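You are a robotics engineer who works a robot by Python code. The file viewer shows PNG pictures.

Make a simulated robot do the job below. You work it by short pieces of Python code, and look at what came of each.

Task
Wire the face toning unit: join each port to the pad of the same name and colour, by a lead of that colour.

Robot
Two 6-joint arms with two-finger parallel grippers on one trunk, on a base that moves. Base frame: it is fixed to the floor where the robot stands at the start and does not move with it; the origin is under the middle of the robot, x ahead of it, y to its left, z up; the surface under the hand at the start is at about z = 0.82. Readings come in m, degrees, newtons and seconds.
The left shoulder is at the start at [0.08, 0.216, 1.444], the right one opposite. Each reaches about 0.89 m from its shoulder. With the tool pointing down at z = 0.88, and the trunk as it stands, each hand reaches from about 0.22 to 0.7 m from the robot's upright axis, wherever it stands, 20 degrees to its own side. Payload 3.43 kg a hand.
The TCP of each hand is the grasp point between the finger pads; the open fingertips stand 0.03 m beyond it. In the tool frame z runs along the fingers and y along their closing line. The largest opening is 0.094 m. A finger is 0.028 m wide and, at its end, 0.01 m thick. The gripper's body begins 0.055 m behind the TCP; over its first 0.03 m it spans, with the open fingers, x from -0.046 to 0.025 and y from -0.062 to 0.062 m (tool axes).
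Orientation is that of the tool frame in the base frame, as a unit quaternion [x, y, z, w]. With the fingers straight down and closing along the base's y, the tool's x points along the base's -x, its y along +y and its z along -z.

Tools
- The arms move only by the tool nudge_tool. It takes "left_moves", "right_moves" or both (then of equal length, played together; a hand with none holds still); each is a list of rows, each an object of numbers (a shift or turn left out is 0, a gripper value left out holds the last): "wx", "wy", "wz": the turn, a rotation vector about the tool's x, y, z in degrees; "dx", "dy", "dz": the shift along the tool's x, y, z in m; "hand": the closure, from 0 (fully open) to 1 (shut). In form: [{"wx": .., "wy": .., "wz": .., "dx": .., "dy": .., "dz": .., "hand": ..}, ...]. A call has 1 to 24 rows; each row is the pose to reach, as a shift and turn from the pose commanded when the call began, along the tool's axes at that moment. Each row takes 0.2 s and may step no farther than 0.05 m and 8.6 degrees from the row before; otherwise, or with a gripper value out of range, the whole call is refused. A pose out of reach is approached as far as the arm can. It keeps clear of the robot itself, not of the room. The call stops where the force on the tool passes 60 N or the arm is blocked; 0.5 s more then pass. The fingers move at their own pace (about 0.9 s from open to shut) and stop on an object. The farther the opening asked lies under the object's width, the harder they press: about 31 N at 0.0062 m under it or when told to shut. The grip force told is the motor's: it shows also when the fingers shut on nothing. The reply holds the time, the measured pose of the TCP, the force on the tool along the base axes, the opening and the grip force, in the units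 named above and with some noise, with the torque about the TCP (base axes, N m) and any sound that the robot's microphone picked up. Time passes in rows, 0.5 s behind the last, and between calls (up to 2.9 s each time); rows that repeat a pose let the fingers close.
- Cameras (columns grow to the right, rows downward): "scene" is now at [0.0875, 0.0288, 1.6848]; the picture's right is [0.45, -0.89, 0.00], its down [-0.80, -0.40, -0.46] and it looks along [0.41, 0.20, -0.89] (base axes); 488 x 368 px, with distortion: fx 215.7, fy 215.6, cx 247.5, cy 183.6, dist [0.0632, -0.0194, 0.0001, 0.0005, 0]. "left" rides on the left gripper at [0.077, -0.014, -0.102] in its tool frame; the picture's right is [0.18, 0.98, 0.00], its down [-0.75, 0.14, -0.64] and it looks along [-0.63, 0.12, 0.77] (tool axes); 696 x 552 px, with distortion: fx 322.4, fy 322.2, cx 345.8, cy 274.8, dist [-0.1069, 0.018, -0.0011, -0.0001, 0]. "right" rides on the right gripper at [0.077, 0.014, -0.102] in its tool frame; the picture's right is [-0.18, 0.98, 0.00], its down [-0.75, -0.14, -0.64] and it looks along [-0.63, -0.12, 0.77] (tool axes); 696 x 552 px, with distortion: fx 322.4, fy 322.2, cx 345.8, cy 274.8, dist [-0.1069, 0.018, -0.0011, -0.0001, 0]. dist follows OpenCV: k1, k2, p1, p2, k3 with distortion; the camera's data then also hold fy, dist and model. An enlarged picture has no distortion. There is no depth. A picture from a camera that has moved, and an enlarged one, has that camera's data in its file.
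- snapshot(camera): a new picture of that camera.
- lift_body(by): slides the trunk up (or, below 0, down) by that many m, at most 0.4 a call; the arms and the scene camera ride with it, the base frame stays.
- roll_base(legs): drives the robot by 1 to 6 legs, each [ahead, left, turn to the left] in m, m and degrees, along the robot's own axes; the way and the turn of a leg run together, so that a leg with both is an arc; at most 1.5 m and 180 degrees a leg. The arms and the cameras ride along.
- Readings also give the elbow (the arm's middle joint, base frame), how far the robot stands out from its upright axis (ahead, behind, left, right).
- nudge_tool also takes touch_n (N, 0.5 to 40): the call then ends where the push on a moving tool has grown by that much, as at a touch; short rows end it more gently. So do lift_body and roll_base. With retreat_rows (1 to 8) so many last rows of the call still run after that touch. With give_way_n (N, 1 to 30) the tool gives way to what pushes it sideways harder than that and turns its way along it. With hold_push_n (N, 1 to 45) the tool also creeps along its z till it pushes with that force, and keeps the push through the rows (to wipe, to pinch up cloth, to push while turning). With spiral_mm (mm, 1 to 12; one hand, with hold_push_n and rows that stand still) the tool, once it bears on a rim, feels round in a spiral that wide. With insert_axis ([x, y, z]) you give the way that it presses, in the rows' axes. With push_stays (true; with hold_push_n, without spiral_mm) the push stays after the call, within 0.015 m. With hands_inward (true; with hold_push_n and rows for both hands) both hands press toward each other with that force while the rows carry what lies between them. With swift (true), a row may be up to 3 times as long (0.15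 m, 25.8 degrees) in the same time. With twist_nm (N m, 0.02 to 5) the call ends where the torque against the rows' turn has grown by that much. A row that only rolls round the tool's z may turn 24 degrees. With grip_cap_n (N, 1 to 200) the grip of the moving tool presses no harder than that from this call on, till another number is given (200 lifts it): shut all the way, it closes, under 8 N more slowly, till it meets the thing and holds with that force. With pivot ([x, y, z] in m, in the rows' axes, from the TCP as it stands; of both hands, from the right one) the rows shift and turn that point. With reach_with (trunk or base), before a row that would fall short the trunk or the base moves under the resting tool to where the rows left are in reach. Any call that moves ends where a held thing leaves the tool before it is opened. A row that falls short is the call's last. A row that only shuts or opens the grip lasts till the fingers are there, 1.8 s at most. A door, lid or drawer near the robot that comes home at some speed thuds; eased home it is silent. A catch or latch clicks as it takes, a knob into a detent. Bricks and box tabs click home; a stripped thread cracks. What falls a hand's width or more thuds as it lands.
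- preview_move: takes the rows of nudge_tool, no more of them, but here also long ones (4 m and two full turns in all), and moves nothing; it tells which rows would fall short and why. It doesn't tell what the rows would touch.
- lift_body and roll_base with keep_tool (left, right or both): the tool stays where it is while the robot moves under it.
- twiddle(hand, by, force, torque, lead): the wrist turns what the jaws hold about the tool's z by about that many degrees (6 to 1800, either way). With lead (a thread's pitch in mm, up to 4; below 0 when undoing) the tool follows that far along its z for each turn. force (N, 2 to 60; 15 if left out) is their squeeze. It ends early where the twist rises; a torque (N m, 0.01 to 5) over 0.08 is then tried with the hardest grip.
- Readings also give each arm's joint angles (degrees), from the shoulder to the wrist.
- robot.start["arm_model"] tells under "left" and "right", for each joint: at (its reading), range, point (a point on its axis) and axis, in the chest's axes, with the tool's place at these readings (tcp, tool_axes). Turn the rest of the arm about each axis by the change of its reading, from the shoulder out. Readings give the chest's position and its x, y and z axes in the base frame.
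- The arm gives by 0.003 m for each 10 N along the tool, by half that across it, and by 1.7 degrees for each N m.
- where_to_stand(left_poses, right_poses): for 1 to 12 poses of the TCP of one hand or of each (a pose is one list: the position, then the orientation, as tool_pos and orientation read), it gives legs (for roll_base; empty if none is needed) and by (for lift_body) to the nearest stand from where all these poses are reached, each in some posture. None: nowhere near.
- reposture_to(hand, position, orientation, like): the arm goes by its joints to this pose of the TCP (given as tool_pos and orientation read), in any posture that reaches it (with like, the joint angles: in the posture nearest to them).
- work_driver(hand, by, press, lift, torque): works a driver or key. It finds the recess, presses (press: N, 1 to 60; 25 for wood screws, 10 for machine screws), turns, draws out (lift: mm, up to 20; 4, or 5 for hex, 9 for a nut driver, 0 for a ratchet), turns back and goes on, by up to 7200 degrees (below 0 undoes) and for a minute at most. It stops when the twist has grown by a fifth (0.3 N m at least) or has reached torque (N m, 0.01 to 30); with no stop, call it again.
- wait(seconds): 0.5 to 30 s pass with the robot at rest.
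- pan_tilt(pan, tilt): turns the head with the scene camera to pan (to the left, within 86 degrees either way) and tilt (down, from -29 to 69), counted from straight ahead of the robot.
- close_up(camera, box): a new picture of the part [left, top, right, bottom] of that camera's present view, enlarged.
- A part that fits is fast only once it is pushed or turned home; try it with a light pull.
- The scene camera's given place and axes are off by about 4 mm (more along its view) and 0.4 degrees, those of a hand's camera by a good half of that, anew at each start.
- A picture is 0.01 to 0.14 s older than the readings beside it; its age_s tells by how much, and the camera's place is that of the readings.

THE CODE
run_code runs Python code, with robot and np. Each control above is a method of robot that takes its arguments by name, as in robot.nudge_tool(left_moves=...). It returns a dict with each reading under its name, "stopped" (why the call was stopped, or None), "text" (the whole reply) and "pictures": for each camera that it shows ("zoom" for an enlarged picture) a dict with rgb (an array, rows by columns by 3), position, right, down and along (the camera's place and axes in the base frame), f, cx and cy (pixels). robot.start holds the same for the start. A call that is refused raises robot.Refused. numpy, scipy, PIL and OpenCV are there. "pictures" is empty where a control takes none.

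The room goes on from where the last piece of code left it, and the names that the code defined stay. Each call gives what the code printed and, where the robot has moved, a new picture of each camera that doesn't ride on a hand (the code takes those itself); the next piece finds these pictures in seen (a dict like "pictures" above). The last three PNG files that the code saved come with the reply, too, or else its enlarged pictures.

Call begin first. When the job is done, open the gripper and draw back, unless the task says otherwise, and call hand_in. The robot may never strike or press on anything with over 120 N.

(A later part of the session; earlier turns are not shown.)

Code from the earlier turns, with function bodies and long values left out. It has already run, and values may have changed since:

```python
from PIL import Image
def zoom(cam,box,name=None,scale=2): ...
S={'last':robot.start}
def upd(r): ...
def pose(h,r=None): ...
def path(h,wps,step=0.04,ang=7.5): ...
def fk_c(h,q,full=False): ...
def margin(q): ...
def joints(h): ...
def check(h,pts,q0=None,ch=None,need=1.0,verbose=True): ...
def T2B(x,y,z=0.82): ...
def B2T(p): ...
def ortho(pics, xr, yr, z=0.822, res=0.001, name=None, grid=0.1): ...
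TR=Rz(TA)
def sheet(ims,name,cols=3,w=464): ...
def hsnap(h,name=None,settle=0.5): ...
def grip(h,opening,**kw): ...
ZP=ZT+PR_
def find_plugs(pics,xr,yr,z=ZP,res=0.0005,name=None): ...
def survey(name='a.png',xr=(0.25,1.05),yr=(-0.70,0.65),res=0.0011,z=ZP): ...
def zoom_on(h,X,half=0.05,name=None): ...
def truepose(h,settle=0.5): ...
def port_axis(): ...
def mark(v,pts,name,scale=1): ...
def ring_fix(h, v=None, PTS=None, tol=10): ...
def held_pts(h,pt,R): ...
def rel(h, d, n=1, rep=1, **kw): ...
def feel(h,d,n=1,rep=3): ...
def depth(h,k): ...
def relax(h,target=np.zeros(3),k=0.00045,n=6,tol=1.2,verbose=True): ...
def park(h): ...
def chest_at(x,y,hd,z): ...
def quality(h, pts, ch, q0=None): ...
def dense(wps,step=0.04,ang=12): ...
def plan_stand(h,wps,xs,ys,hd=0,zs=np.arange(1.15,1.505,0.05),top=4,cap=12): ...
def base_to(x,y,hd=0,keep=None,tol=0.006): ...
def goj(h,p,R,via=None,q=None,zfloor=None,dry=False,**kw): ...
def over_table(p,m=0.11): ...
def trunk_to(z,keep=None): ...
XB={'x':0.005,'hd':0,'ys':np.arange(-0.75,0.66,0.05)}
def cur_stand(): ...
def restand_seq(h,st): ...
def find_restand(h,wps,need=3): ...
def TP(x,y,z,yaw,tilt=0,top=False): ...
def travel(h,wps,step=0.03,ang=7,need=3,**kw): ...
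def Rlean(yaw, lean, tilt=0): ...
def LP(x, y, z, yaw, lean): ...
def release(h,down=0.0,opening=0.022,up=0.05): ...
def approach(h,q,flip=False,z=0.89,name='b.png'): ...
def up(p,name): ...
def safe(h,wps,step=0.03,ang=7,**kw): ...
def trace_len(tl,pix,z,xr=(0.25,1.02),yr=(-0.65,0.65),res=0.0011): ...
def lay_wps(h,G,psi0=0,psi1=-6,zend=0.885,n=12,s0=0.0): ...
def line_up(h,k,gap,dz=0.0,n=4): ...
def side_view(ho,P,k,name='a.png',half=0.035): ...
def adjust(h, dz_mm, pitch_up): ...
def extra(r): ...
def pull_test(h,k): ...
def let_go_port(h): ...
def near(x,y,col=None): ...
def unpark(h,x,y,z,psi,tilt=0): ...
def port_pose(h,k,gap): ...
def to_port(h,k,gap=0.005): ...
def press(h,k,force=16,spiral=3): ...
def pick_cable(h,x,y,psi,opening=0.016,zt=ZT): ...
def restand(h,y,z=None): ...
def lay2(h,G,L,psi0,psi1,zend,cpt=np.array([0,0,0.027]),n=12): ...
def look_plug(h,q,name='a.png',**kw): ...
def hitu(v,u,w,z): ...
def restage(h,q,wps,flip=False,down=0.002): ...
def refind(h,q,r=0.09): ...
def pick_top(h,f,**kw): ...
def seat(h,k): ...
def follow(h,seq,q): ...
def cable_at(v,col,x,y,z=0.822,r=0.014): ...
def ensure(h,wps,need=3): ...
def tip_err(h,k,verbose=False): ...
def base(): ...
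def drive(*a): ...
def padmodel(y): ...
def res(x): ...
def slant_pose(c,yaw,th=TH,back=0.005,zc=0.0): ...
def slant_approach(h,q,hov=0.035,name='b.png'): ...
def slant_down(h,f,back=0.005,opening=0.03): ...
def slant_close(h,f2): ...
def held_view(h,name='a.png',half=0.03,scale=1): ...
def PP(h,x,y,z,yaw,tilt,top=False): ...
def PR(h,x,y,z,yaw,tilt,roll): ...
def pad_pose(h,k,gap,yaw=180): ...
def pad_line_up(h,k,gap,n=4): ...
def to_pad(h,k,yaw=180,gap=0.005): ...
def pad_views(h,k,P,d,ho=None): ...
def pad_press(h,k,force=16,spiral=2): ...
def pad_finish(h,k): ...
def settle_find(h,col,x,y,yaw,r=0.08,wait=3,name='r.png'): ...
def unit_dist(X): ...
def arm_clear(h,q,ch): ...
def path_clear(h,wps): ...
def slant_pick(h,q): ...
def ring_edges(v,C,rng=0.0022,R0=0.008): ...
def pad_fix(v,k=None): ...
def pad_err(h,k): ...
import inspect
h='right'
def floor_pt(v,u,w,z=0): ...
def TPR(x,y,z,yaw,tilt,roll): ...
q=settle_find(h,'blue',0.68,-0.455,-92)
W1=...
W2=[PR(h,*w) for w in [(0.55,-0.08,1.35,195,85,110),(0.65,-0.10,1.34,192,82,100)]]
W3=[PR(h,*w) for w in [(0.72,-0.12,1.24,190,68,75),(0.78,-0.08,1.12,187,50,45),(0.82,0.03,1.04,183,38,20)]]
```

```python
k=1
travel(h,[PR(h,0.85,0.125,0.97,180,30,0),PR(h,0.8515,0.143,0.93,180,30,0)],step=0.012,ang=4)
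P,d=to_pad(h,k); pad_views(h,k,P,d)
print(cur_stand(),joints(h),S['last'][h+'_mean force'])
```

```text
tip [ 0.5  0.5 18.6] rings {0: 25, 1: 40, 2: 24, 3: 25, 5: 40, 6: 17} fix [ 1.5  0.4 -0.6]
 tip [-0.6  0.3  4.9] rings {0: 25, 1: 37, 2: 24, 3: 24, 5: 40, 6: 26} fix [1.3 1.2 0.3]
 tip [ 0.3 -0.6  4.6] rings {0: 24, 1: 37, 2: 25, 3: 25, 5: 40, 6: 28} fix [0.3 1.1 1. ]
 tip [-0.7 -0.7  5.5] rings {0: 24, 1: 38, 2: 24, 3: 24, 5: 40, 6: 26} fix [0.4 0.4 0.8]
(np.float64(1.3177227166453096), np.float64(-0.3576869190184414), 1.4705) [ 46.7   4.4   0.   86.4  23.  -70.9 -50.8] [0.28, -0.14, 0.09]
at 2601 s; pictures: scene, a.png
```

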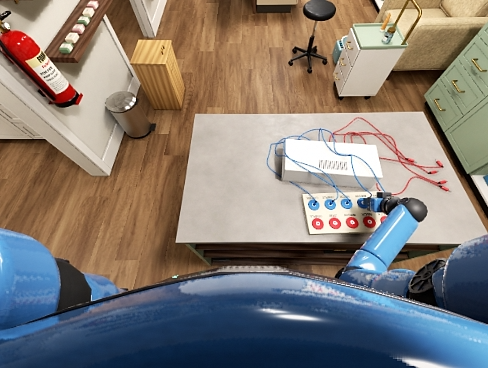

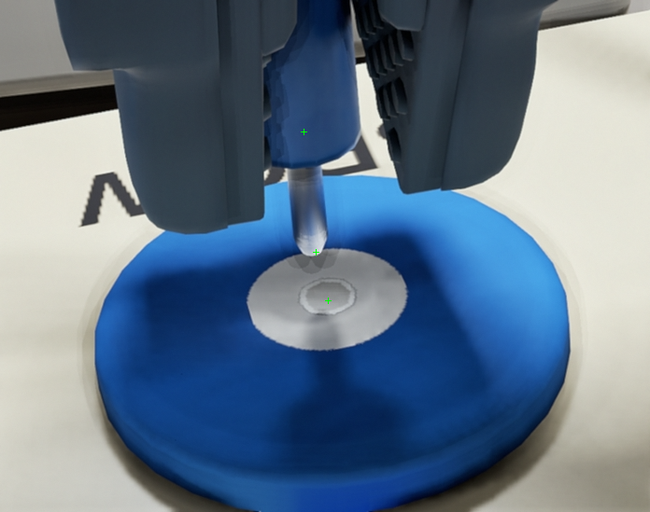

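```python
rel(h,TR@np.array([0.0005,0.0005,-0.001]),rep=0); upd(robot.wait(seconds=0.8)); print((pad_err(h,k)[0]*1000).round(1))
ok,P,d=pad_press(h,k); pad_views(h,k,P,d); assert ok
pad_finish(h,k)
travel(h,[TP(0.93,0.10,1.03,180,15)])
```

```text
[0.1 0.4 4.1]
['the right tool went since the first touch: [-0.0001, -0.0003, -0.0072]', 'heard: snap', 'stops so far: 1', 'stopped in row 6 (right hand): it sank and bears again, or is held from two sides; the commanded pose is now the measured one'] [2.6, -0.7, 1.2]
depth [ -1.3   0.1 -13.7] {0: 25, 1: 10, 2: 24, 3: 24, 5: 40, 6: 40, 7: 21}
pull 3.2 N, depth 13.7 -> 13.8 []
at 2625 s; pictures: scene, a.png, b.png
```

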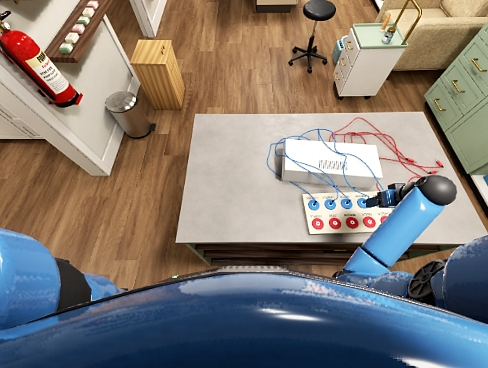

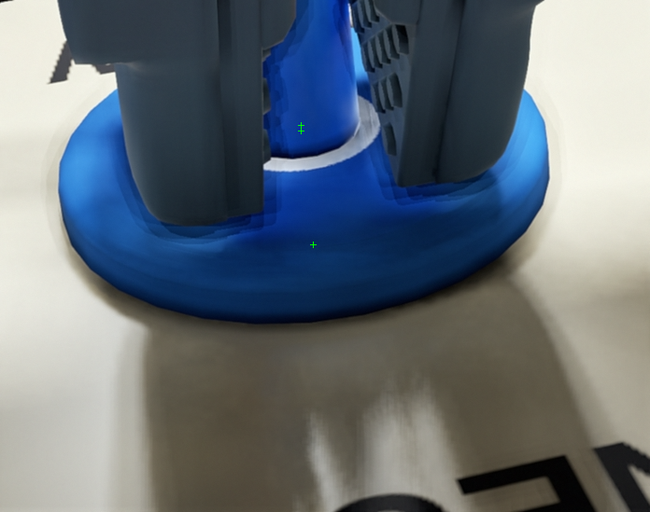

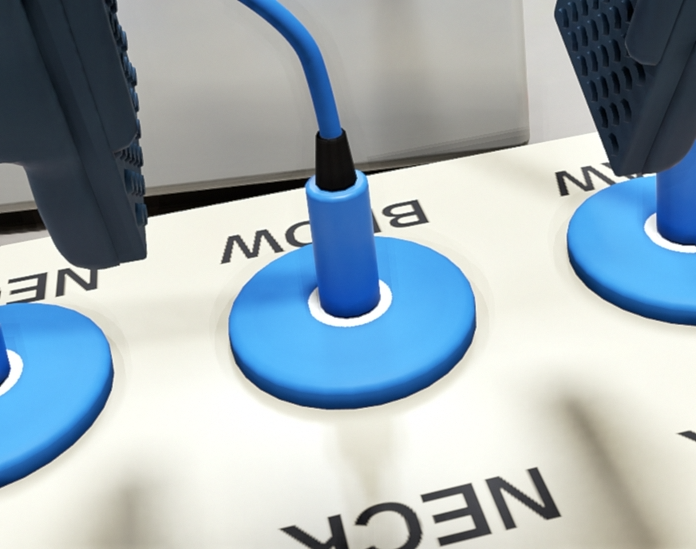

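```python
grip(h,0.094)
W=[TPR(0.80,0.12,1.12,180,30,60),TPR(0.68,0.14,1.12,180,40,120),TPR(0.58,0.17,1.09,180,45,180)]
travel(h,W)
v=hsnap(h); Image.fromarray(np.asarray(v['rgb']).astype(np.uint8)).resize((1044,828),Image.LANCZOS).save('a.png')
print(cur_stand(),joints(h))
```

```text
(np.float64(1.3177227166453096), np.float64(-0.3576869190184414), 1.4705) [ 30.9  43.6   0.   53.2  25.5 -59.  142.9]
at 2633 s; pictures: scene, a.png
```

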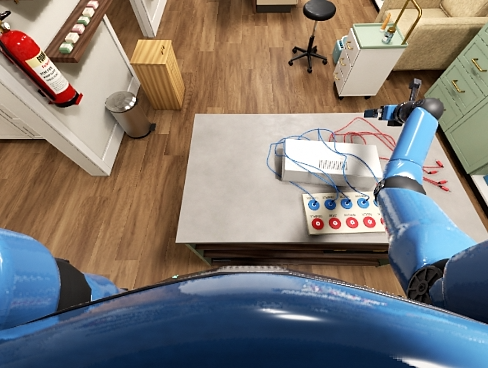

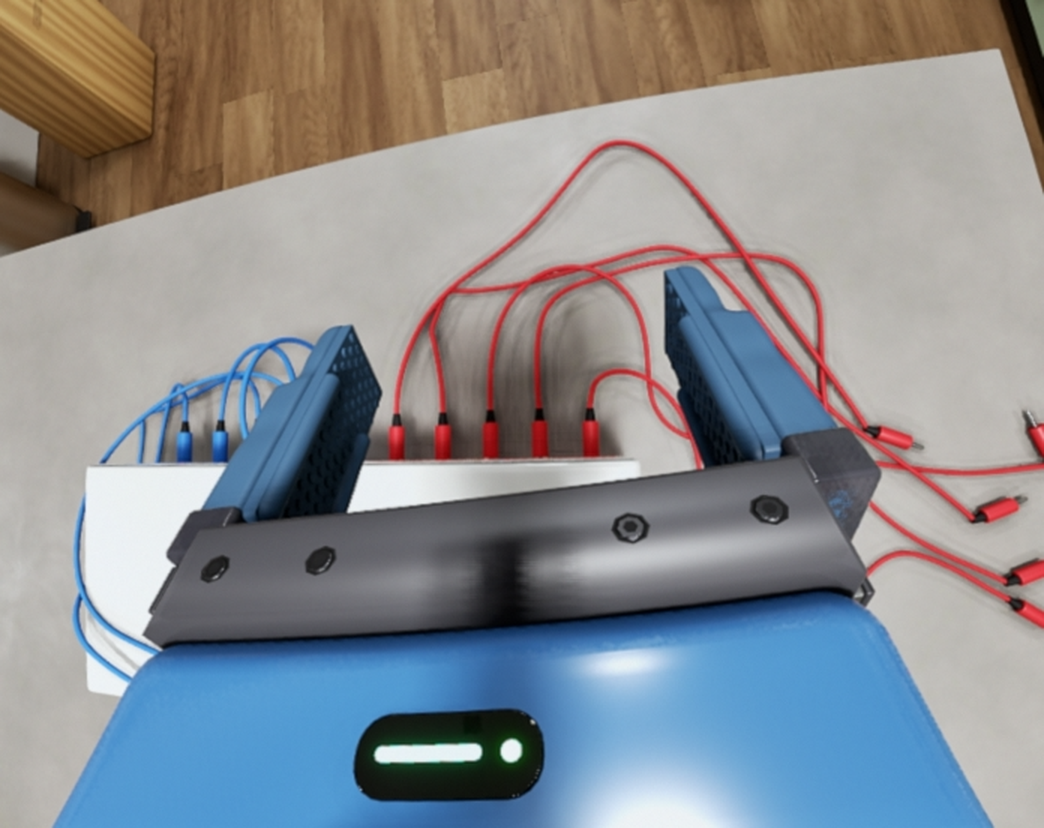

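```python
z1=zoom('right',[250,140,450,300],'a.png',1.5)
z2=zoom('right',[440,150,696,420],'b.png',1.5)
```

```text
at 2633 s; pictures: a.png, b.png
```

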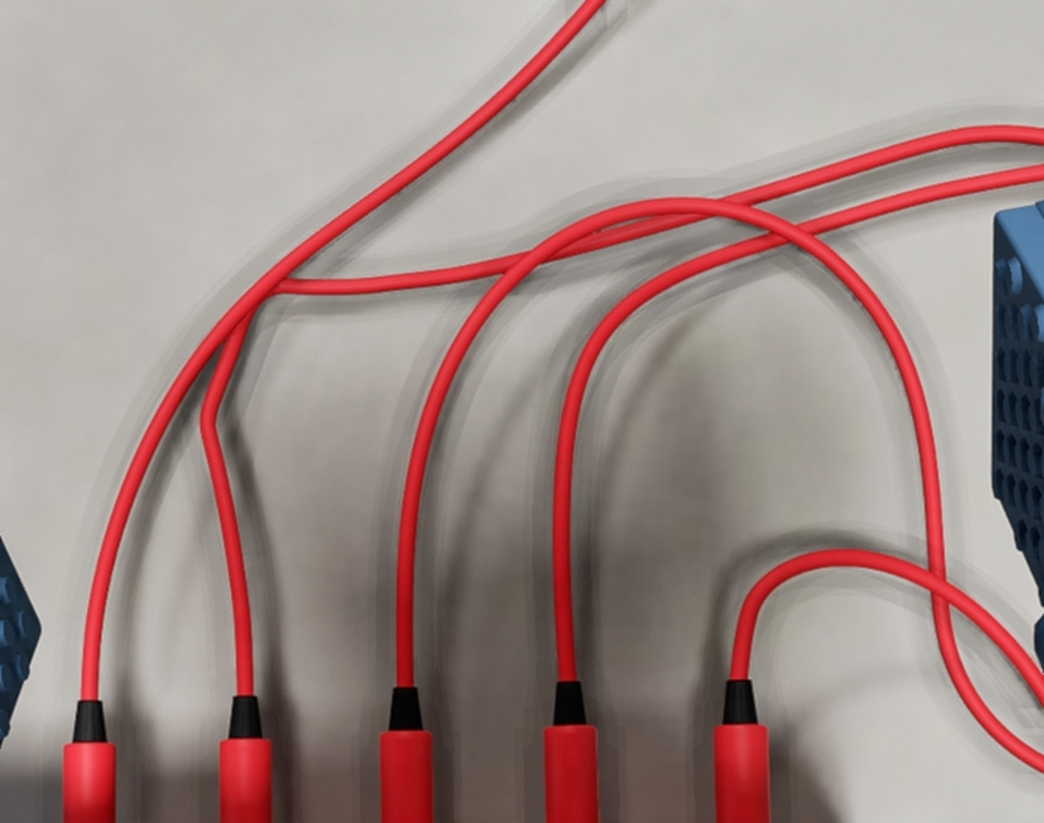

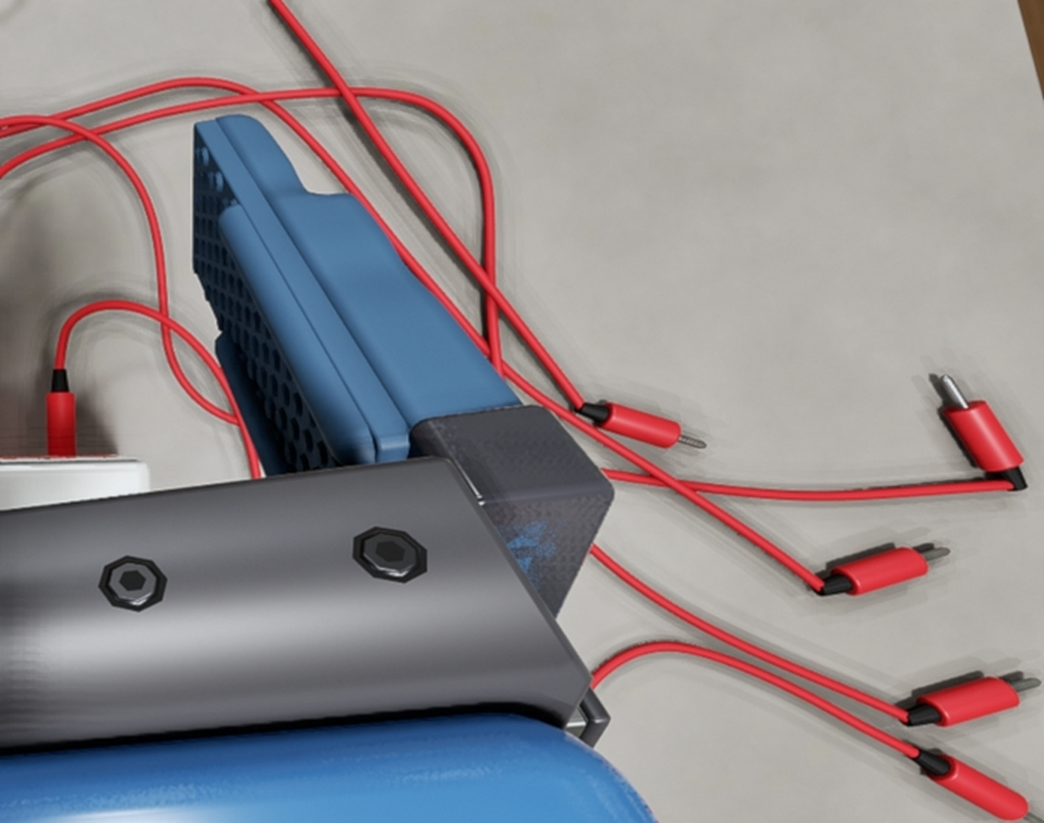

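```python
z1=zoom('right',[470,150,550,210],None)
travel(h,[TPR(0.70,0.36,1.06,180,45,180)])
v=hsnap(h); Image.fromarray(np.asarray(v['rgb']).astype(np.uint8)).resize((1044,828),Image.LANCZOS).save('a.png')
zs=[z1]+[zoom_on(h,T2B(x,y,0.822),half=0.05) for x,y in [(0.46,0.26),(0.60,0.385),(0.57,0.255)]]
sheet([np.asarray(z['rgb']).astype(np.uint8) for z in zs],'b.png',cols=2,w=520)
print(cur_stand(),joints(h))
```

```text
restand y -0.30 z 1.47 margin 26 for 1 of 1 wps
base [  1.3114  -0.299  179.7   ]
(np.float64(1.3113850247576624), np.float64(-0.2989016006001726), 1.4708) [ 48.4  42.2   0.   50.1  36.3 -63.9 123.7]
at 2637 s; pictures: scene, a.png, b.png
```

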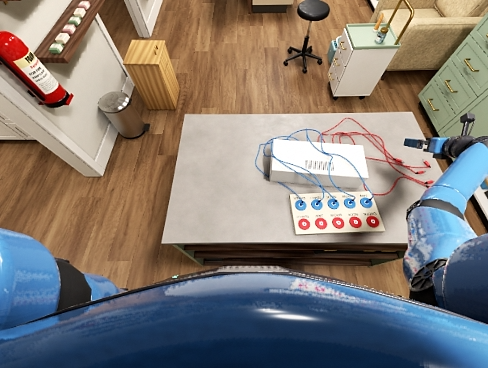

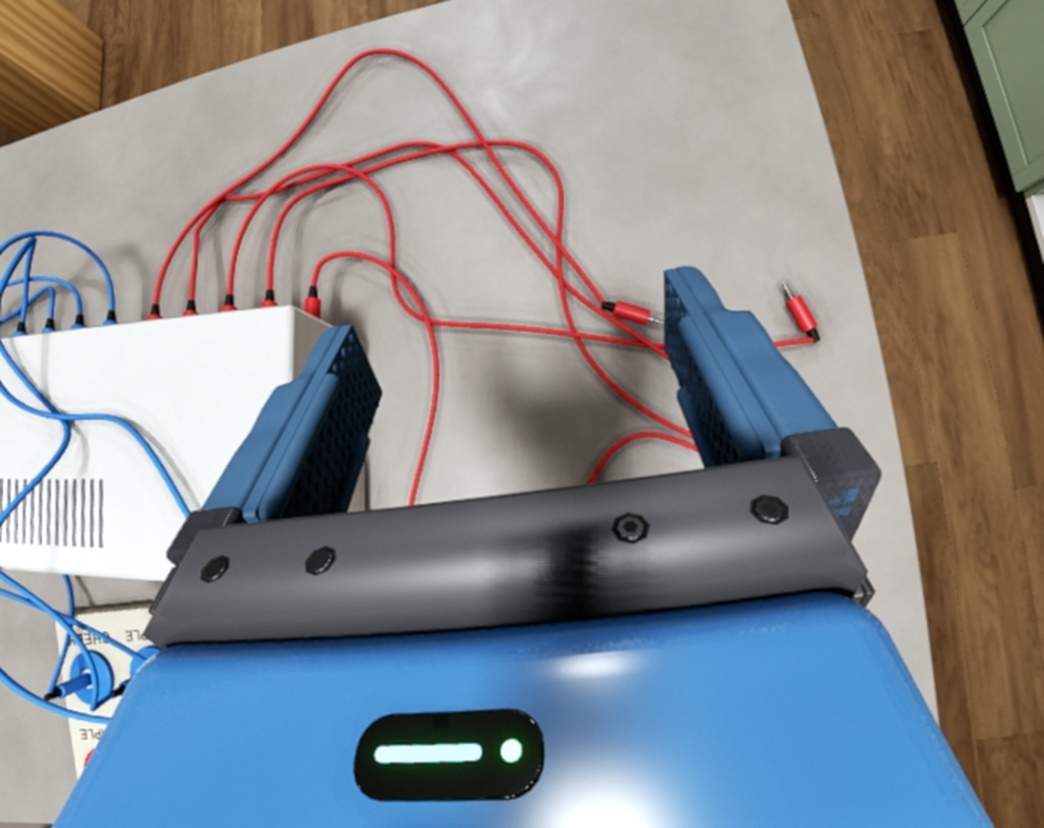

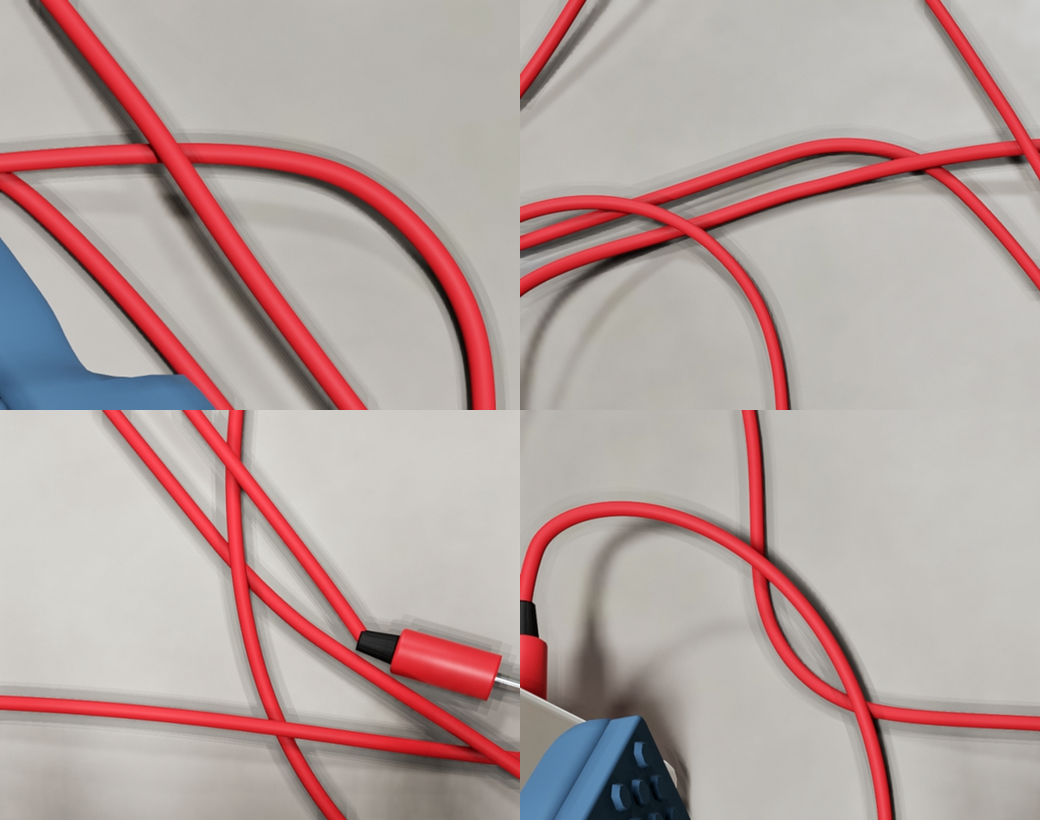

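```python
import io,contextlib
def quiet(f,*a,**k):
    with contextlib.redirect_stdout(io.StringIO()): return f(*a,**k)
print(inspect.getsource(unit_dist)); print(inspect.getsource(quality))
for c in [(0.68,0.50),(0.74,0.52),(0.80,0.50)]:
    for yaw in (80,90,100,115,130):
        p,R=slant_pose(c,yaw)
        st=quiet(plan_stand,h,[(p+[0,0,0.10],R),(p,R)],[XB['x']],XB['ys'],hd=180,cap=25,top=1)
        if st: print(c,yaw,'y %.2f z %.2f'%st[1:3],st[3].round(0),'m %.0f clear %.3f'%(margin(h,st[3]),arm_clear(h,st[3],chest_at(st[0],st[1],180,st[2]))))
        else: print(c,yaw,None)
```

```text
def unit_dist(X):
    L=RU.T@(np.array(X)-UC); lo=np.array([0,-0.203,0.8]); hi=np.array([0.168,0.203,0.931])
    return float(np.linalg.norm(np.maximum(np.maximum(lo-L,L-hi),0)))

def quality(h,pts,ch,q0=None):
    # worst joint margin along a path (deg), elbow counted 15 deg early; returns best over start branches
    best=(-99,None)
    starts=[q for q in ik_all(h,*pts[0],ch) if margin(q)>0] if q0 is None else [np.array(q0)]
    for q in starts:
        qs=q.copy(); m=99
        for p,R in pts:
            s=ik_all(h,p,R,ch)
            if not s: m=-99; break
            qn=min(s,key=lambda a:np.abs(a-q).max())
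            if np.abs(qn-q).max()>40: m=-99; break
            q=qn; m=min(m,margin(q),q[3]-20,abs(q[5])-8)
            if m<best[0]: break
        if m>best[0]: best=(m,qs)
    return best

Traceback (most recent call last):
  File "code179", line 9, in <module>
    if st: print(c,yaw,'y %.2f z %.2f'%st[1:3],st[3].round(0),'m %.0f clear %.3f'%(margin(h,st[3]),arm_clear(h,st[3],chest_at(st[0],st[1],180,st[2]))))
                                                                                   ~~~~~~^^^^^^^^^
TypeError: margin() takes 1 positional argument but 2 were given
at 2637 s; pictures: none, as the robot has not moved
```

```python
for c in [(0.68,0.50),(0.74,0.52),(0.80,0.50)]:
    for yaw in (80,90,100,115,130):
        p,R=slant_pose(c,yaw)
        st=quiet(plan_stand,h,[(p+[0,0,0.10],R),(p,R)],[XB['x']],XB['ys'],hd=180,cap=25,top=1)
        if st: print(c,yaw,'y %.2f z %.2f'%st[1:3],st[3].round(0),'m %.0f clear %.3f'%(margin(st[3]),arm_clear(h,st[3],chest_at(st[0],st[1],180,st[2]))))
        else: print(c,yaw,None)
```

```text
(0.68, 0.5) 80 y -0.10 z 1.15 [  17.   53.    0.   60.  -60.  -95. -113.] m 20 clear 0.037
(0.68, 0.5) 90 y -0.20 z 1.15 [  27.   54.    0.   58.  -52.  -80. -123.] m 35 clear 0.040
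(0.68, 0.5) 100 y -0.25 z 1.15 [  33.   53.    0.   59.  -43.  -69. -134.] m 38 clear 0.046
(0.68, 0.5) 115 y -0.15 z 1.30 [  28.   31.    0.   74.  -38.  -57. -136.] m 36 clear 0.091
(0.68, 0.5) 130 y -0.05 z 1.35 [  23.   18.    0.   85.  -31.  -50. -145.] m 27 clear 0.133
(0.74, 0.52) 80 y -0.20 z 1.15 [  30.   52.    0.   62.  -55.  -86. -121.] m 29 clear 0.051
(0.74, 0.52) 90 y -0.20 z 1.25 [  31.   41.    0.   65.  -51.  -72. -121.] m 43 clear 0.079
(0.74, 0.52) 100 y -0.20 z 1.30 [  34.   34.    0.   68.  -46.  -61. -126.] m 46 clear 0.095
(0.74, 0.52) 115 y -0.20 z 1.30 [  38.   29.    0.   77.  -30.  -53. -147.] m 25 clear 0.122
(0.74, 0.52) 130 y 0.05 z 1.40 [  15.    4.    0.   95.  -40.  -51. -133.] m 39 clear 0.166
(0.8, 0.5) 80 y -0.20 z 1.30 [  31.   34.    0.   68.  -55.  -78. -111.] m 37 clear 0.083
(0.8, 0.5) 90 y -0.25 z 1.30 [  37.   33.    0.   69.  -49.  -66. -122.] m 49 clear 0.093
(0.8, 0.5) 100 y -0.15 z 1.40 [  31.   18.    0.   76.  -51.  -58. -117.] m 55 clear 0.111
(0.8, 0.5) 115 y -0.15 z 1.35 [  36.   13.    0.   92.  -32.  -53. -144.] m 28 clear 0.143
(0.8, 0.5) 130 y 0.05 z 1.45 [  15.   -6.    0.   96.  -45.  -45. -125.] m 47 clear 0.162
at 2637 s; pictures: none, as the robot has not moved
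```

```python
grip(h,0.06)
travel(h,[TPR(0.76,0.36,1.10,180,25,90),TP(0.82,0.36,1.08,185,10)])
xr,yr=(0.5,0.9),(0.25,0.62)
print(restand(h,0.10,1.48))
travel(h,[TP(0.90,0.52,1.06,215,0)])
tl=survey('a.png',xr,yr,0.0005)
PLG=find_plugs(tl,xr,yr,res=0.0007)
for o in PLG: print(o)
print(cur_stand(),joints(h))
```

```text
cannot restand 0.1499596875421929
False
restand y -0.20 z 1.50 margin 11 for 1 of 1 wps
base [  1.3193  -0.1983 180.1   ]
{'col': 'red', 'c': array([0.7747, 0.5233, 0.8257]), 'yaw': np.float64(56.23139465917858)}
{'col': 'red', 'c': array([0.7422, 0.5295, 0.8257]), 'yaw': np.float64(104.0696080731789)}
{'col': 'red', 'c': array([0.69  , 0.5096, 0.8257]), 'yaw': np.float64(105.68095163105613)}
{'col': 'red', 'c': array([0.6453, 0.5537, 0.8257]), 'yaw': np.float64(-174.49199916084987)}
{'col': 'red', 'c': array([0.5898, 0.382 , 0.8257]), 'yaw': np.float64(-163.5588718483107)}
{'col': 'red', 'c': array([0.5549, 0.3856, 0.8257]), 'yaw': np.float64(-171.321084333255)}
(np.float64(1.3193683353481838), np.float64(-0.1982374225028213), 1.4986) [ 56.3  47.2   0.   46.5  -0.2 -93.7 -91.5]
at 2651 s; pictures: scene, a.png
```

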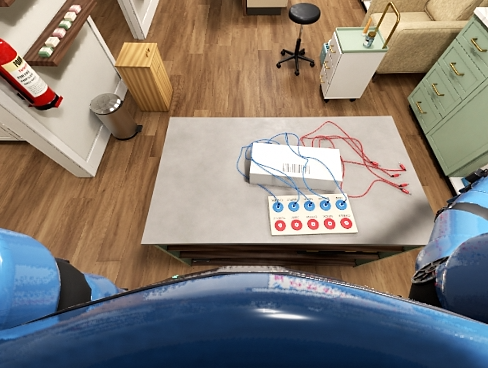

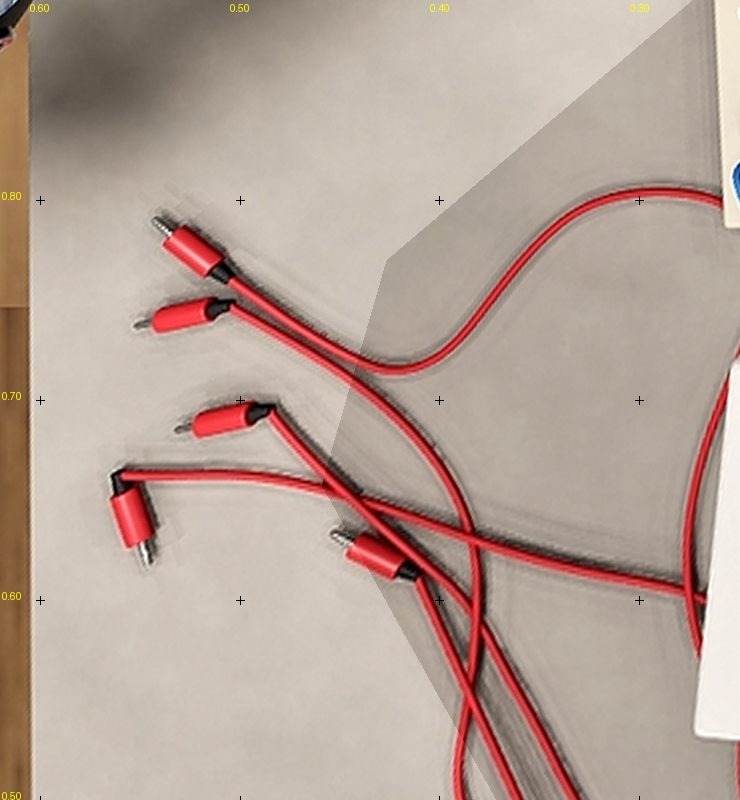

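```python
q=near(0.774,0.523,'red'); q['yaw']=52
f=approach(h,q,flip=True)
z=zoom_on(h,T2B(*f['c']),half=0.05); ortho([z],(0.70,0.84),(0.45,0.59),ZP,0.0002,'a.png')
print(cur_stand(),joints(h))
```

```text
{'col': 'red', 'c': array([0.7747, 0.5233, 0.8257]), 'yaw': np.float64(56.23139465917858)}
restand y -0.10 z 1.50 margin 13 for 1 of 3 wps
base [  1.3155  -0.1015 180.    ]
restand y 0.05 z 1.50 margin 20 for 2 of 2 wps
base [  1.3183   0.0504 179.9   ]
restand 0.0502608100982225 1.4500000000000002
plug red [0.7721 0.5221 0.8257] yaw 50.6 pitch 0.0 n 66 err 0.33
(np.float64(1.318306076360217), np.float64(0.0502608100982225), 1.4499) [ 29.1  29.8   0.   56.5  -0.1 -86.2 -81. ]
at 2663 s; pictures: scene, b.png, a.png
```

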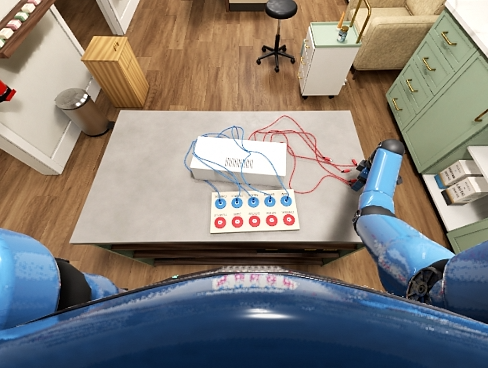

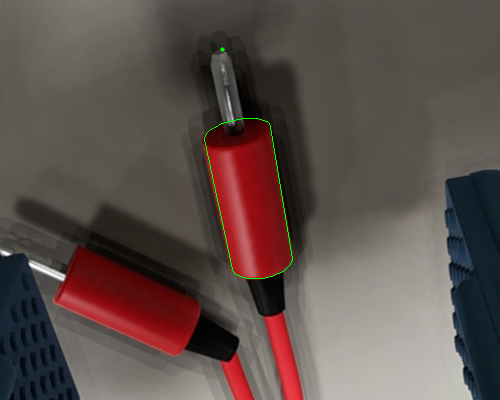

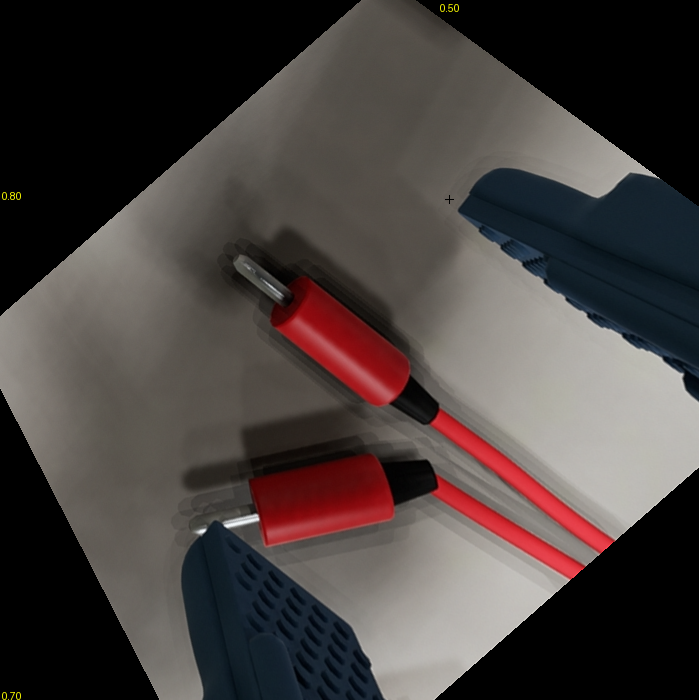

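```python
r=pick_top(h,f,ahead=-0.005,flip=True,opening=0.022)
assert r
safe(h,[(pose(h)[0]+[0,0,0.02],None)],step=0.015)
travel(h,[TP(0.805,0.515,0.875,255),TP(0.825,0.505,0.87,282),TP(0.825,0.505,0.853,282)],step=0.015)
release(h,0.002)
q=settle_find(h,'red',0.825,0.50,102)
print(q)
```

```text
touch True z 0.8496 Fz 1.0
in hand c [-0.0054 -0.0005  0.0238] axis [ 0.9999 -0.0006  0.0002] open 0.0108 g 30.5 F [0.02, -0.16, 0.92]
 found [0.823 0.499] 69
{'col': 'red', 'c': array([0.8229, 0.4995, 0.8257]), 'yaw': np.float64(69.25261282648832)}
at 2682 s; pictures: scene, r.png
```

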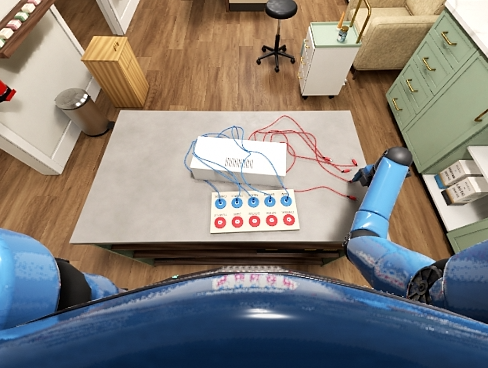

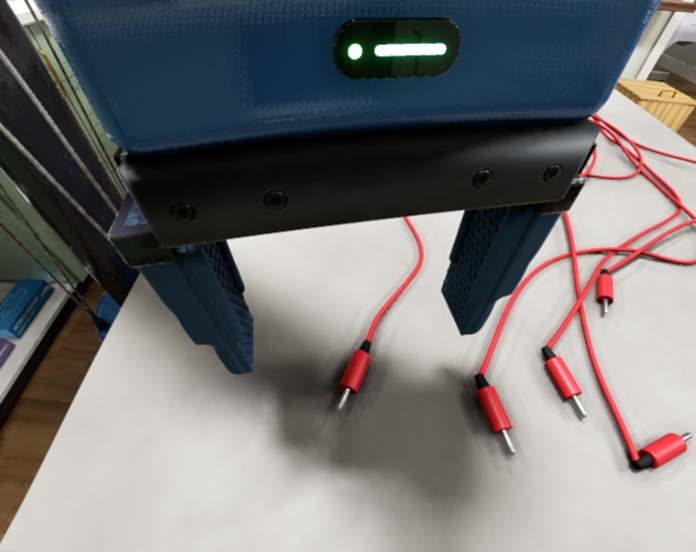

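```python
def box_dist(X,lo,hi):
    L=B2T(X); return float(np.linalg.norm(np.maximum(np.maximum(np.array(lo)-L,L-np.array(hi)),0)))
def arm_clear2(h,q,ch):
    c,C=ch; p,R,pts,_=fk_c(h,q,True); p=c+C@p; R=C@R; el=c+C@pts[3]; w=c+C@pts[5]
    sph=[(w+(el-w)*t,0.055) for t in np.linspace(0,1,8)]+[(el,0.07)]+[(p+R@np.array([0,0,z]),0.045) for z in (-0.13,-0.165)]
    sph+=[(p+R@np.array([x,y,z]),0.004) for x in (-0.046,0.025) for y in (-0.062,0.062) for z in (-0.055,-0.11)]+[(p+R@np.array([0.083,0.014,-0.11]),0.033)]
    return min(min(box_dist(X,(0.60,-0.1,0.8),(0.96,0.225,0.95)),box_dist(X,(0.29,-0.645,0),(1.01,0.605,0.825)))-r for X,r in sph)
p,R=slant_pose(q['c'],q['yaw'])
for y in (-0.25,-0.15,-0.05,0.05,0.15):
    for z in (1.2,1.25,1.3,1.35,1.4,1.45):
        ch=chest_at(XB['x'],y,180,z); m,qq=quality(h,dense([(p+[0,0,0.1],R),(p,R)])[::-1],ch)
        if m>8: print(y,z,'m %.0f'%m,qq.round(0),'unit %.3f cables %.3f'%(arm_clear(h,qq,ch),arm_clear2(h,qq,ch)))
```

```text
-0.25 1.2 m 27 [  36.   43.    0.   51.  -58.  -80. -102.] unit 0.024 cables -0.049
-0.25 1.25 m 19 [ 36.  45.   0.  39. -61. -74. -92.] unit 0.028 cables -0.024
-0.15 1.2 m 16 [  27.   32.    0.   71.  -59.  -91. -104.] unit 0.032 cables -0.055
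-0.15 1.25 m 20 [ 27.  32.   0.  63. -60. -87. -97.] unit 0.033 cables -0.047
-0.15 1.3 m 24 [ 27.  33.   0.  51. -60. -82. -88.] unit 0.037 cables -0.016
-0.15 1.35 m 12 [ 27.  39.   0.  32. -63. -75. -76.] unit 0.043 cables 0.006
-0.05 1.25 m 9 [ 17.  25.   0.  74. -61. -98. -96.] unit 0.043 cables -0.032
-0.05 1.3 m 13 [ 17.  25.   0.  65. -60. -93. -88.] unit 0.046 cables -0.020
-0.05 1.35 m 17 [ 17.  28.   0.  52. -60. -88. -79.] unit 0.049 cables 0.006
-0.05 1.4 m 9 [ 17.  35.   0.  29. -61. -80. -65.] unit 0.050 cables 0.006
0.05 1.4 m 11 [  5.  28.   0.  41. -57. -92. -64.] unit 0.050 cables 0.006
at 2682 s; pictures: none, as the robot has not moved
```

```python
def best_slant_stand(h,q,verbose=True):
    p,R=slant_pose(q['c'],q['yaw']); pts=dense([(p+[0,0,0.1],R),(p-[0,0,0.004],R)])[::-1]; res=[]; b=cur_stand()
    for y in np.arange(-0.3,0.36,0.05):
        for z in np.arange(1.15,1.51,0.025):
            ch=chest_at(XB['x'],y,180,z); m,qq=quality(h,pts,ch)
            if m>6 and qq[6]<0:
                c1,c2=arm_clear(h,qq,ch),arm_clear2(h,qq,ch)
                res.append((min(m,20)+1000*min(c1-0.03,0)+700*min(c2-0.012,0)-4*abs(y-b[1])-4*abs(z-b[2]),y,z,m,c1,c2,qq))
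    res.sort(key=lambda a:-a[0])
    for a in res[:3 if verbose else 0]: print('y %.2f z %.3f m %.0f unit %.3f cables %.3f'%a[1:6],a[6].round(0))
    return res[0][1:] if res else None
def slant_pick2(h,q):
    grip(h,0.06); p,R=slant_pose(q['c'],q['yaw'])
    y,z,m,c1,c2,qq=best_slant_stand(h,q); assert c1>0.012 and c2>-0.012
    travel(h,[(p+[0,0,0.10],R)])
    if abs(cur_stand()[1]-y)>0.02 or abs(cur_stand()[2]-z)>0.012: assert restand(h,y,z)
    print(cur_stand(),joints(h))
    cl=path_clear(h,[(p,R)]); print('clear %.3f'%cl); assert cl>0.008
    safe(h,[(p+[0,0,0.035],R)],step=0.02)
    f=look_plug(h,q,'b.png')
    f2,zc=slant_down(h,f); assert zc<0.8222,'corner too high'
    slant_close(h,f2)
    safe(h,[(pose(h)[0]+[0,0,0.06],None)],step=0.012)
    held_view(h,'b.png')
grip(h,0.06)
safe(h,[(pose(h)[0]+[0,0,0.06],None)])
slant_pick2(h,q)
```

```text
y -0.10 z 1.350 m 23 unit 0.044 cables 0.002 [ 22.  32.   0.  43. -61. -82. -78.]
y -0.05 z 1.375 m 19 unit 0.050 cables 0.002 [ 17.  31.   0.  41. -60. -84. -72.]
y -0.05 z 1.350 m 17 unit 0.048 cables 0.002 [ 17.  28.   0.  50. -60. -88. -78.]
base [  1.3115  -0.0982 180.1   ]
(np.float64(1.31145955607105), np.float64(-0.09824516675096034), 1.3499) [ 22.4  27.6   0.   69.6 -60.  -92.4 -97.2]
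clear 0.045
plug red [0.8242 0.5035 0.8257] yaw 69.3 pitch 0.0 n 64 err 0.18
plug red [0.8248 0.5033 0.8257] yaw 69.2 pitch 0.0 n 63 err 0.19
touch True corner z 0.8212 F [0.08, -0.04, 0.96] M [0.04, 0.06, 0.04]
plug in hand [-0.0082  0.0002  0.031 ] ahead of corner 3.8 mm
fit 62 0.17
in hand [-0.0069 -0.0002  0.0302] [ 0.5023 -0.0041  0.8647] ahead of corner 3.8 mm
open 0.0107 F [-0.52, -0.33, 1.13]
at 2704 s; pictures: scene, b.png
```

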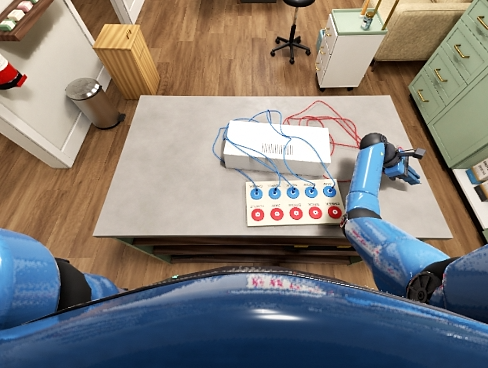

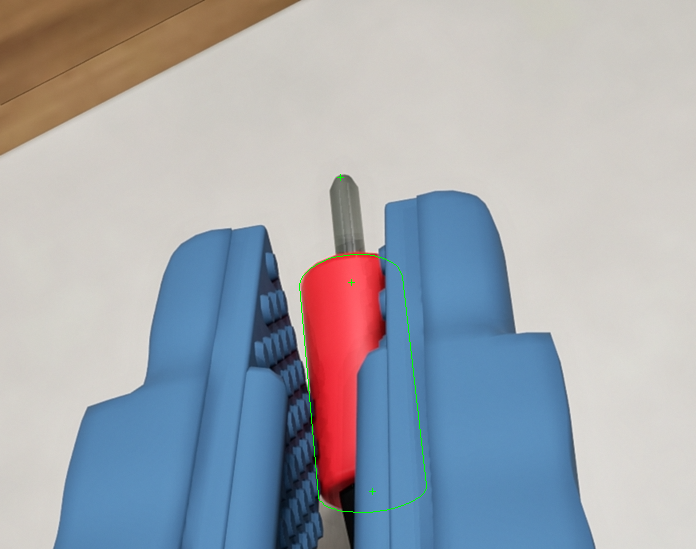

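```python
W=[PR(h,*w) for w in [(0.80,0.45,1.03,80,62,-180),(0.73,0.36,1.16,120,68,-165),(0.68,0.24,1.28,160,75,-125),(0.76,0.14,1.26,178,68,-80),(0.86,0.09,1.10,180,48,-40),(0.938,0.076,0.95,180,30,0)]]
print('all'); plan_stand(h,[pose(h)]+W,[XB['x']],XB['ys'],hd=180,top=2)
print('first3'); plan_stand(h,[pose(h)]+W[:3],[XB['x']],XB['ys'],hd=180,top=2)
print('last'); plan_stand(h,W[2:]+[pad_pose(h,7,-0.016)],[XB['x']],XB['ys'],hd=180,top=3)
for k in range(5,10):
    print(k); plan_stand(h,[pad_pose(h,k,0.05),pad_pose(h,k,-0.016)],[XB['x']],XB['ys'],hd=180,top=2,cap=25)
```

```text
all
margin 6.8 x 1.31 y 0.05 z 1.45 [  6.  26.   0.  46. -57. -94. -67.]
margin 4.0 x 1.31 y 0.05 z 1.40 [   6.   23.    0.   61.  -58. -100.  -77.]
first3
margin 20.3 x 1.31 y -0.20 z 1.35 [ 32.  39.   0.  42. -61. -77. -88.]
margin 20.9 x 1.31 y -0.20 z 1.30 [ 32.  37.   0.  55. -59. -82. -98.]
last
margin 26.5 x 1.31 y 0.20 z 1.50 [-36.  19.   0. 111. -56. -76. -84.]
margin 22.8 x 1.31 y -0.35 z 1.50 [  42.   24.    0.  103.   25.  -56. -146.]
margin 26.2 x 1.31 y 0.25 z 1.50 [-41.  23.   0. 104. -60. -78. -79.]
5
margin 31.9 x 1.31 y -0.10 z 1.50 [ 29. -24.   0. 115.  16. -65. -33.]
margin 26.1 x 1.31 y -0.15 z 1.45 [ 40. -19.   0. 121.  19. -78. -40.]
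6
margin 29.4 x 1.31 y -0.10 z 1.50 [ 10. -28.   0. 118.   6. -60. -11.]
margin 29.2 x 1.31 y -0.05 z 1.50 [ -6. -28.   0. 118.  -4. -59.   7.]
7
margin 29.3 x 1.31 y -0.10 z 1.50 [-13. -28.   0. 118.  -7. -60.  15.]
margin 30.9 x 1.31 y -0.05 z 1.50 [-27. -26.   0. 116. -15. -64.  31.]
8
margin 26.1 x 1.31 y -0.05 z 1.45 [-43. -19.   0. 121. -20. -79.  43.]
margin 31.7 x 1.31 y -0.10 z 1.50 [-33. -24.   0. 115. -17. -66.  36.]
9
margin 27.6 x 1.31 y -0.10 z 1.45 [-47. -17.   0. 119. -22. -81.  46.]
margin 30.4 x 1.31 y -0.05 z 1.45 [-54. -11.   0. 114. -24. -85.  52.]
at 2704 s; pictures: none, as the robot has not moved
```

```python
travel(h,W[:3],step=0.012,ang=4)
print(cur_stand(),joints(h),S['last'][h+'_wrist_force'])
zoom('scene',[230,70,410,206],'a.png',1.7)
```

```text
(np.float64(1.31145955607105), np.float64(-0.09824516675096034), 1.35) [   9.1   29.9    0.   132.6  -10.8  -87.9 -121.5] [0.7, 0.1, 0.2]
at 2713 s; pictures: scene, a.png
```

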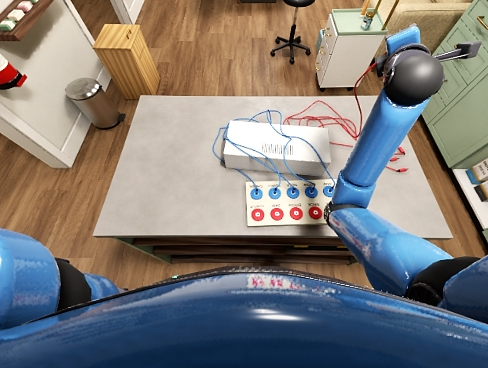

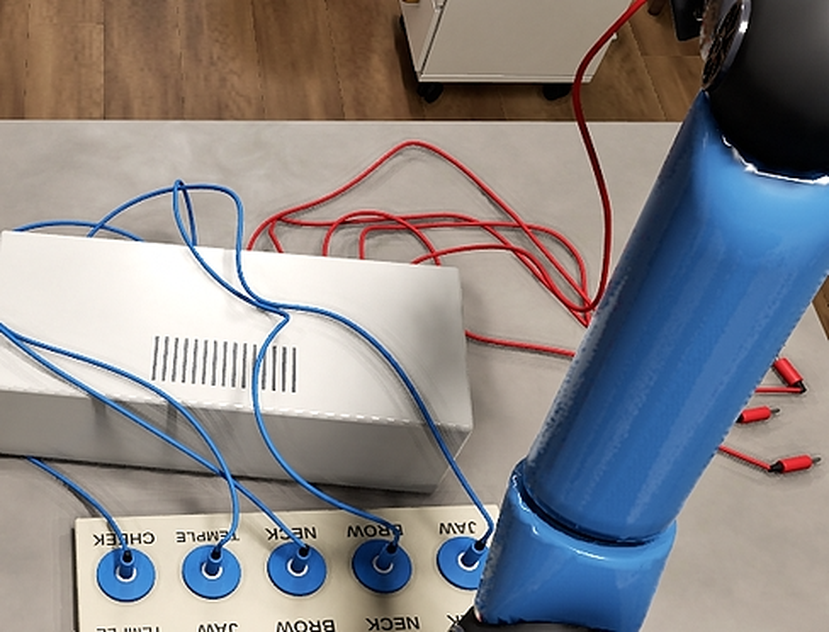

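```python
print(restand(h,-0.35,1.49))
W=[PR(h,*w) for w in [(0.66,0.13,1.32,175,80,-110),(0.76,0.09,1.26,178,68,-80),(0.86,0.08,1.10,180,48,-40),(0.93,0.076,0.98,180,30,0)]]
travel(h,W[:3],step=0.012,ang=4)
print(cur_stand(),joints(h),S['last'][h+'_wrist_force'])
print(check(h,path(h,[W[3],pad_pose(h,7,-0.016)],0.03,7)) is not None)
zoom('scene',[270,100,450,236],'a.png',1.7)
```

```text
base [  1.3189  -0.3491 180.4   ]
True
(np.float64(1.3189246763546056), np.float64(-0.3490871926938873), 1.4868) [ 48.4  -5.6   0.  126.3  33.5 -85.  -80. ] [-0.2, 0.4, 0.6]
True
at 2731 s; pictures: scene, a.png
```

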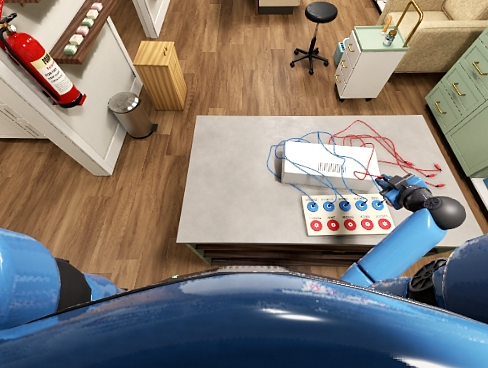

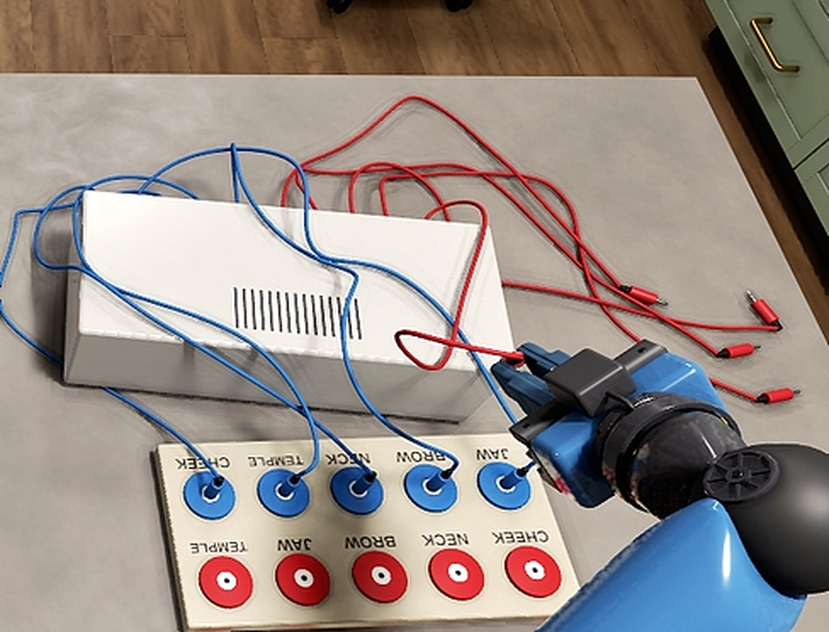

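```python
k=7
travel(h,[W[3],PR(h,0.938,0.076,0.93,180,30,0)],step=0.012,ang=4)
P,d=to_pad(h,k); pad_views(h,k,P,d)
print(cur_stand(),joints(h),S['last'][h+'_mean force'])
v=hsnap(h); up(v,'b.png')
```

```text
restand y -0.55 z 1.49 margin 25 for 2 of 2 wps
base [  1.3144  -0.5446 181.1   ]
 tip [-0.1  2.5 18.6] rings {0: 18, 3: 25, 4: 21, 5: 36, 6: 40, 7: 40, 8: 40, 9: 40} fix [ 1.1  0.6 -0. ]
 tip [ 1.  -0.1  5.3] rings {0: 19, 3: 24, 4: 22, 5: 32, 6: 37, 7: 37, 8: 40, 9: 40} fix [ 0.2 -0.3 -0.4]
 tip [-0.1  0.   5.1] rings {0: 14, 3: 25, 4: 23, 5: 36, 6: 39, 7: 37, 8: 40, 9: 40} fix [ 0.6  0.7 -0.2]
(np.float64(1.3144092646078185), np.float64(-0.5445274420202658), 1.4873) [ 68.1  14.3   0.   70.4  28.8 -74.3 -72.9] [0.11, 0.02, 0.1]
at 2745 s; pictures: scene, a.png, b.png
```

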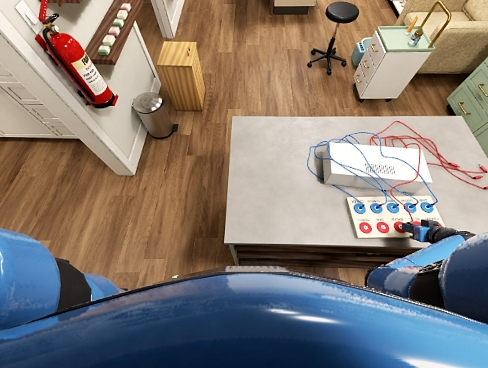

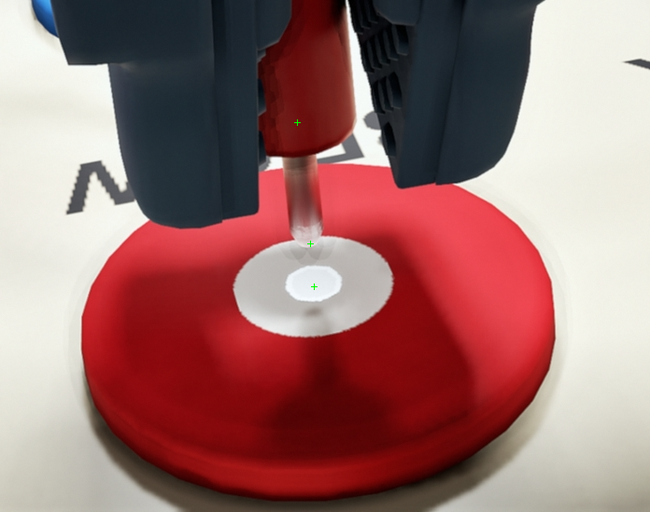

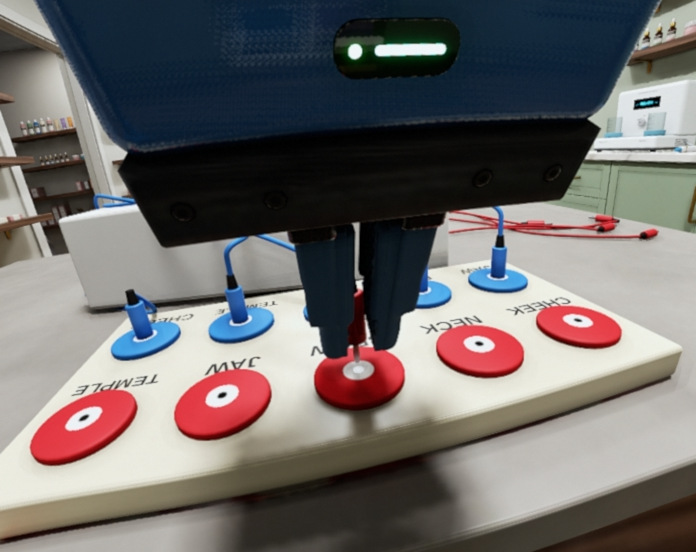

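```python
ok,P,d=pad_press(h,k); pad_views(h,k,P,d); assert ok
pad_finish(h,k)
travel(h,[TP(0.98,0.09,1.04,180,15)])
```

```text
['the right tool went since the first touch: [0.001, 0.0002, -0.0064]', 'heard: snap', 'stops so far: 1', 'stopped in row 6 (right hand): it sank and bears again, or is held from two sides; the commanded pose is now the measured one'] [2.1, -1.7, 3.2]
depth [ -0.5   0.6 -13.6] {0: 12, 3: 16, 5: 30, 6: 33, 8: 34, 9: 30}
pull 1.9 N, depth 13.6 -> 13.6 []
at 2759 s; pictures: scene, a.png, b.png
```

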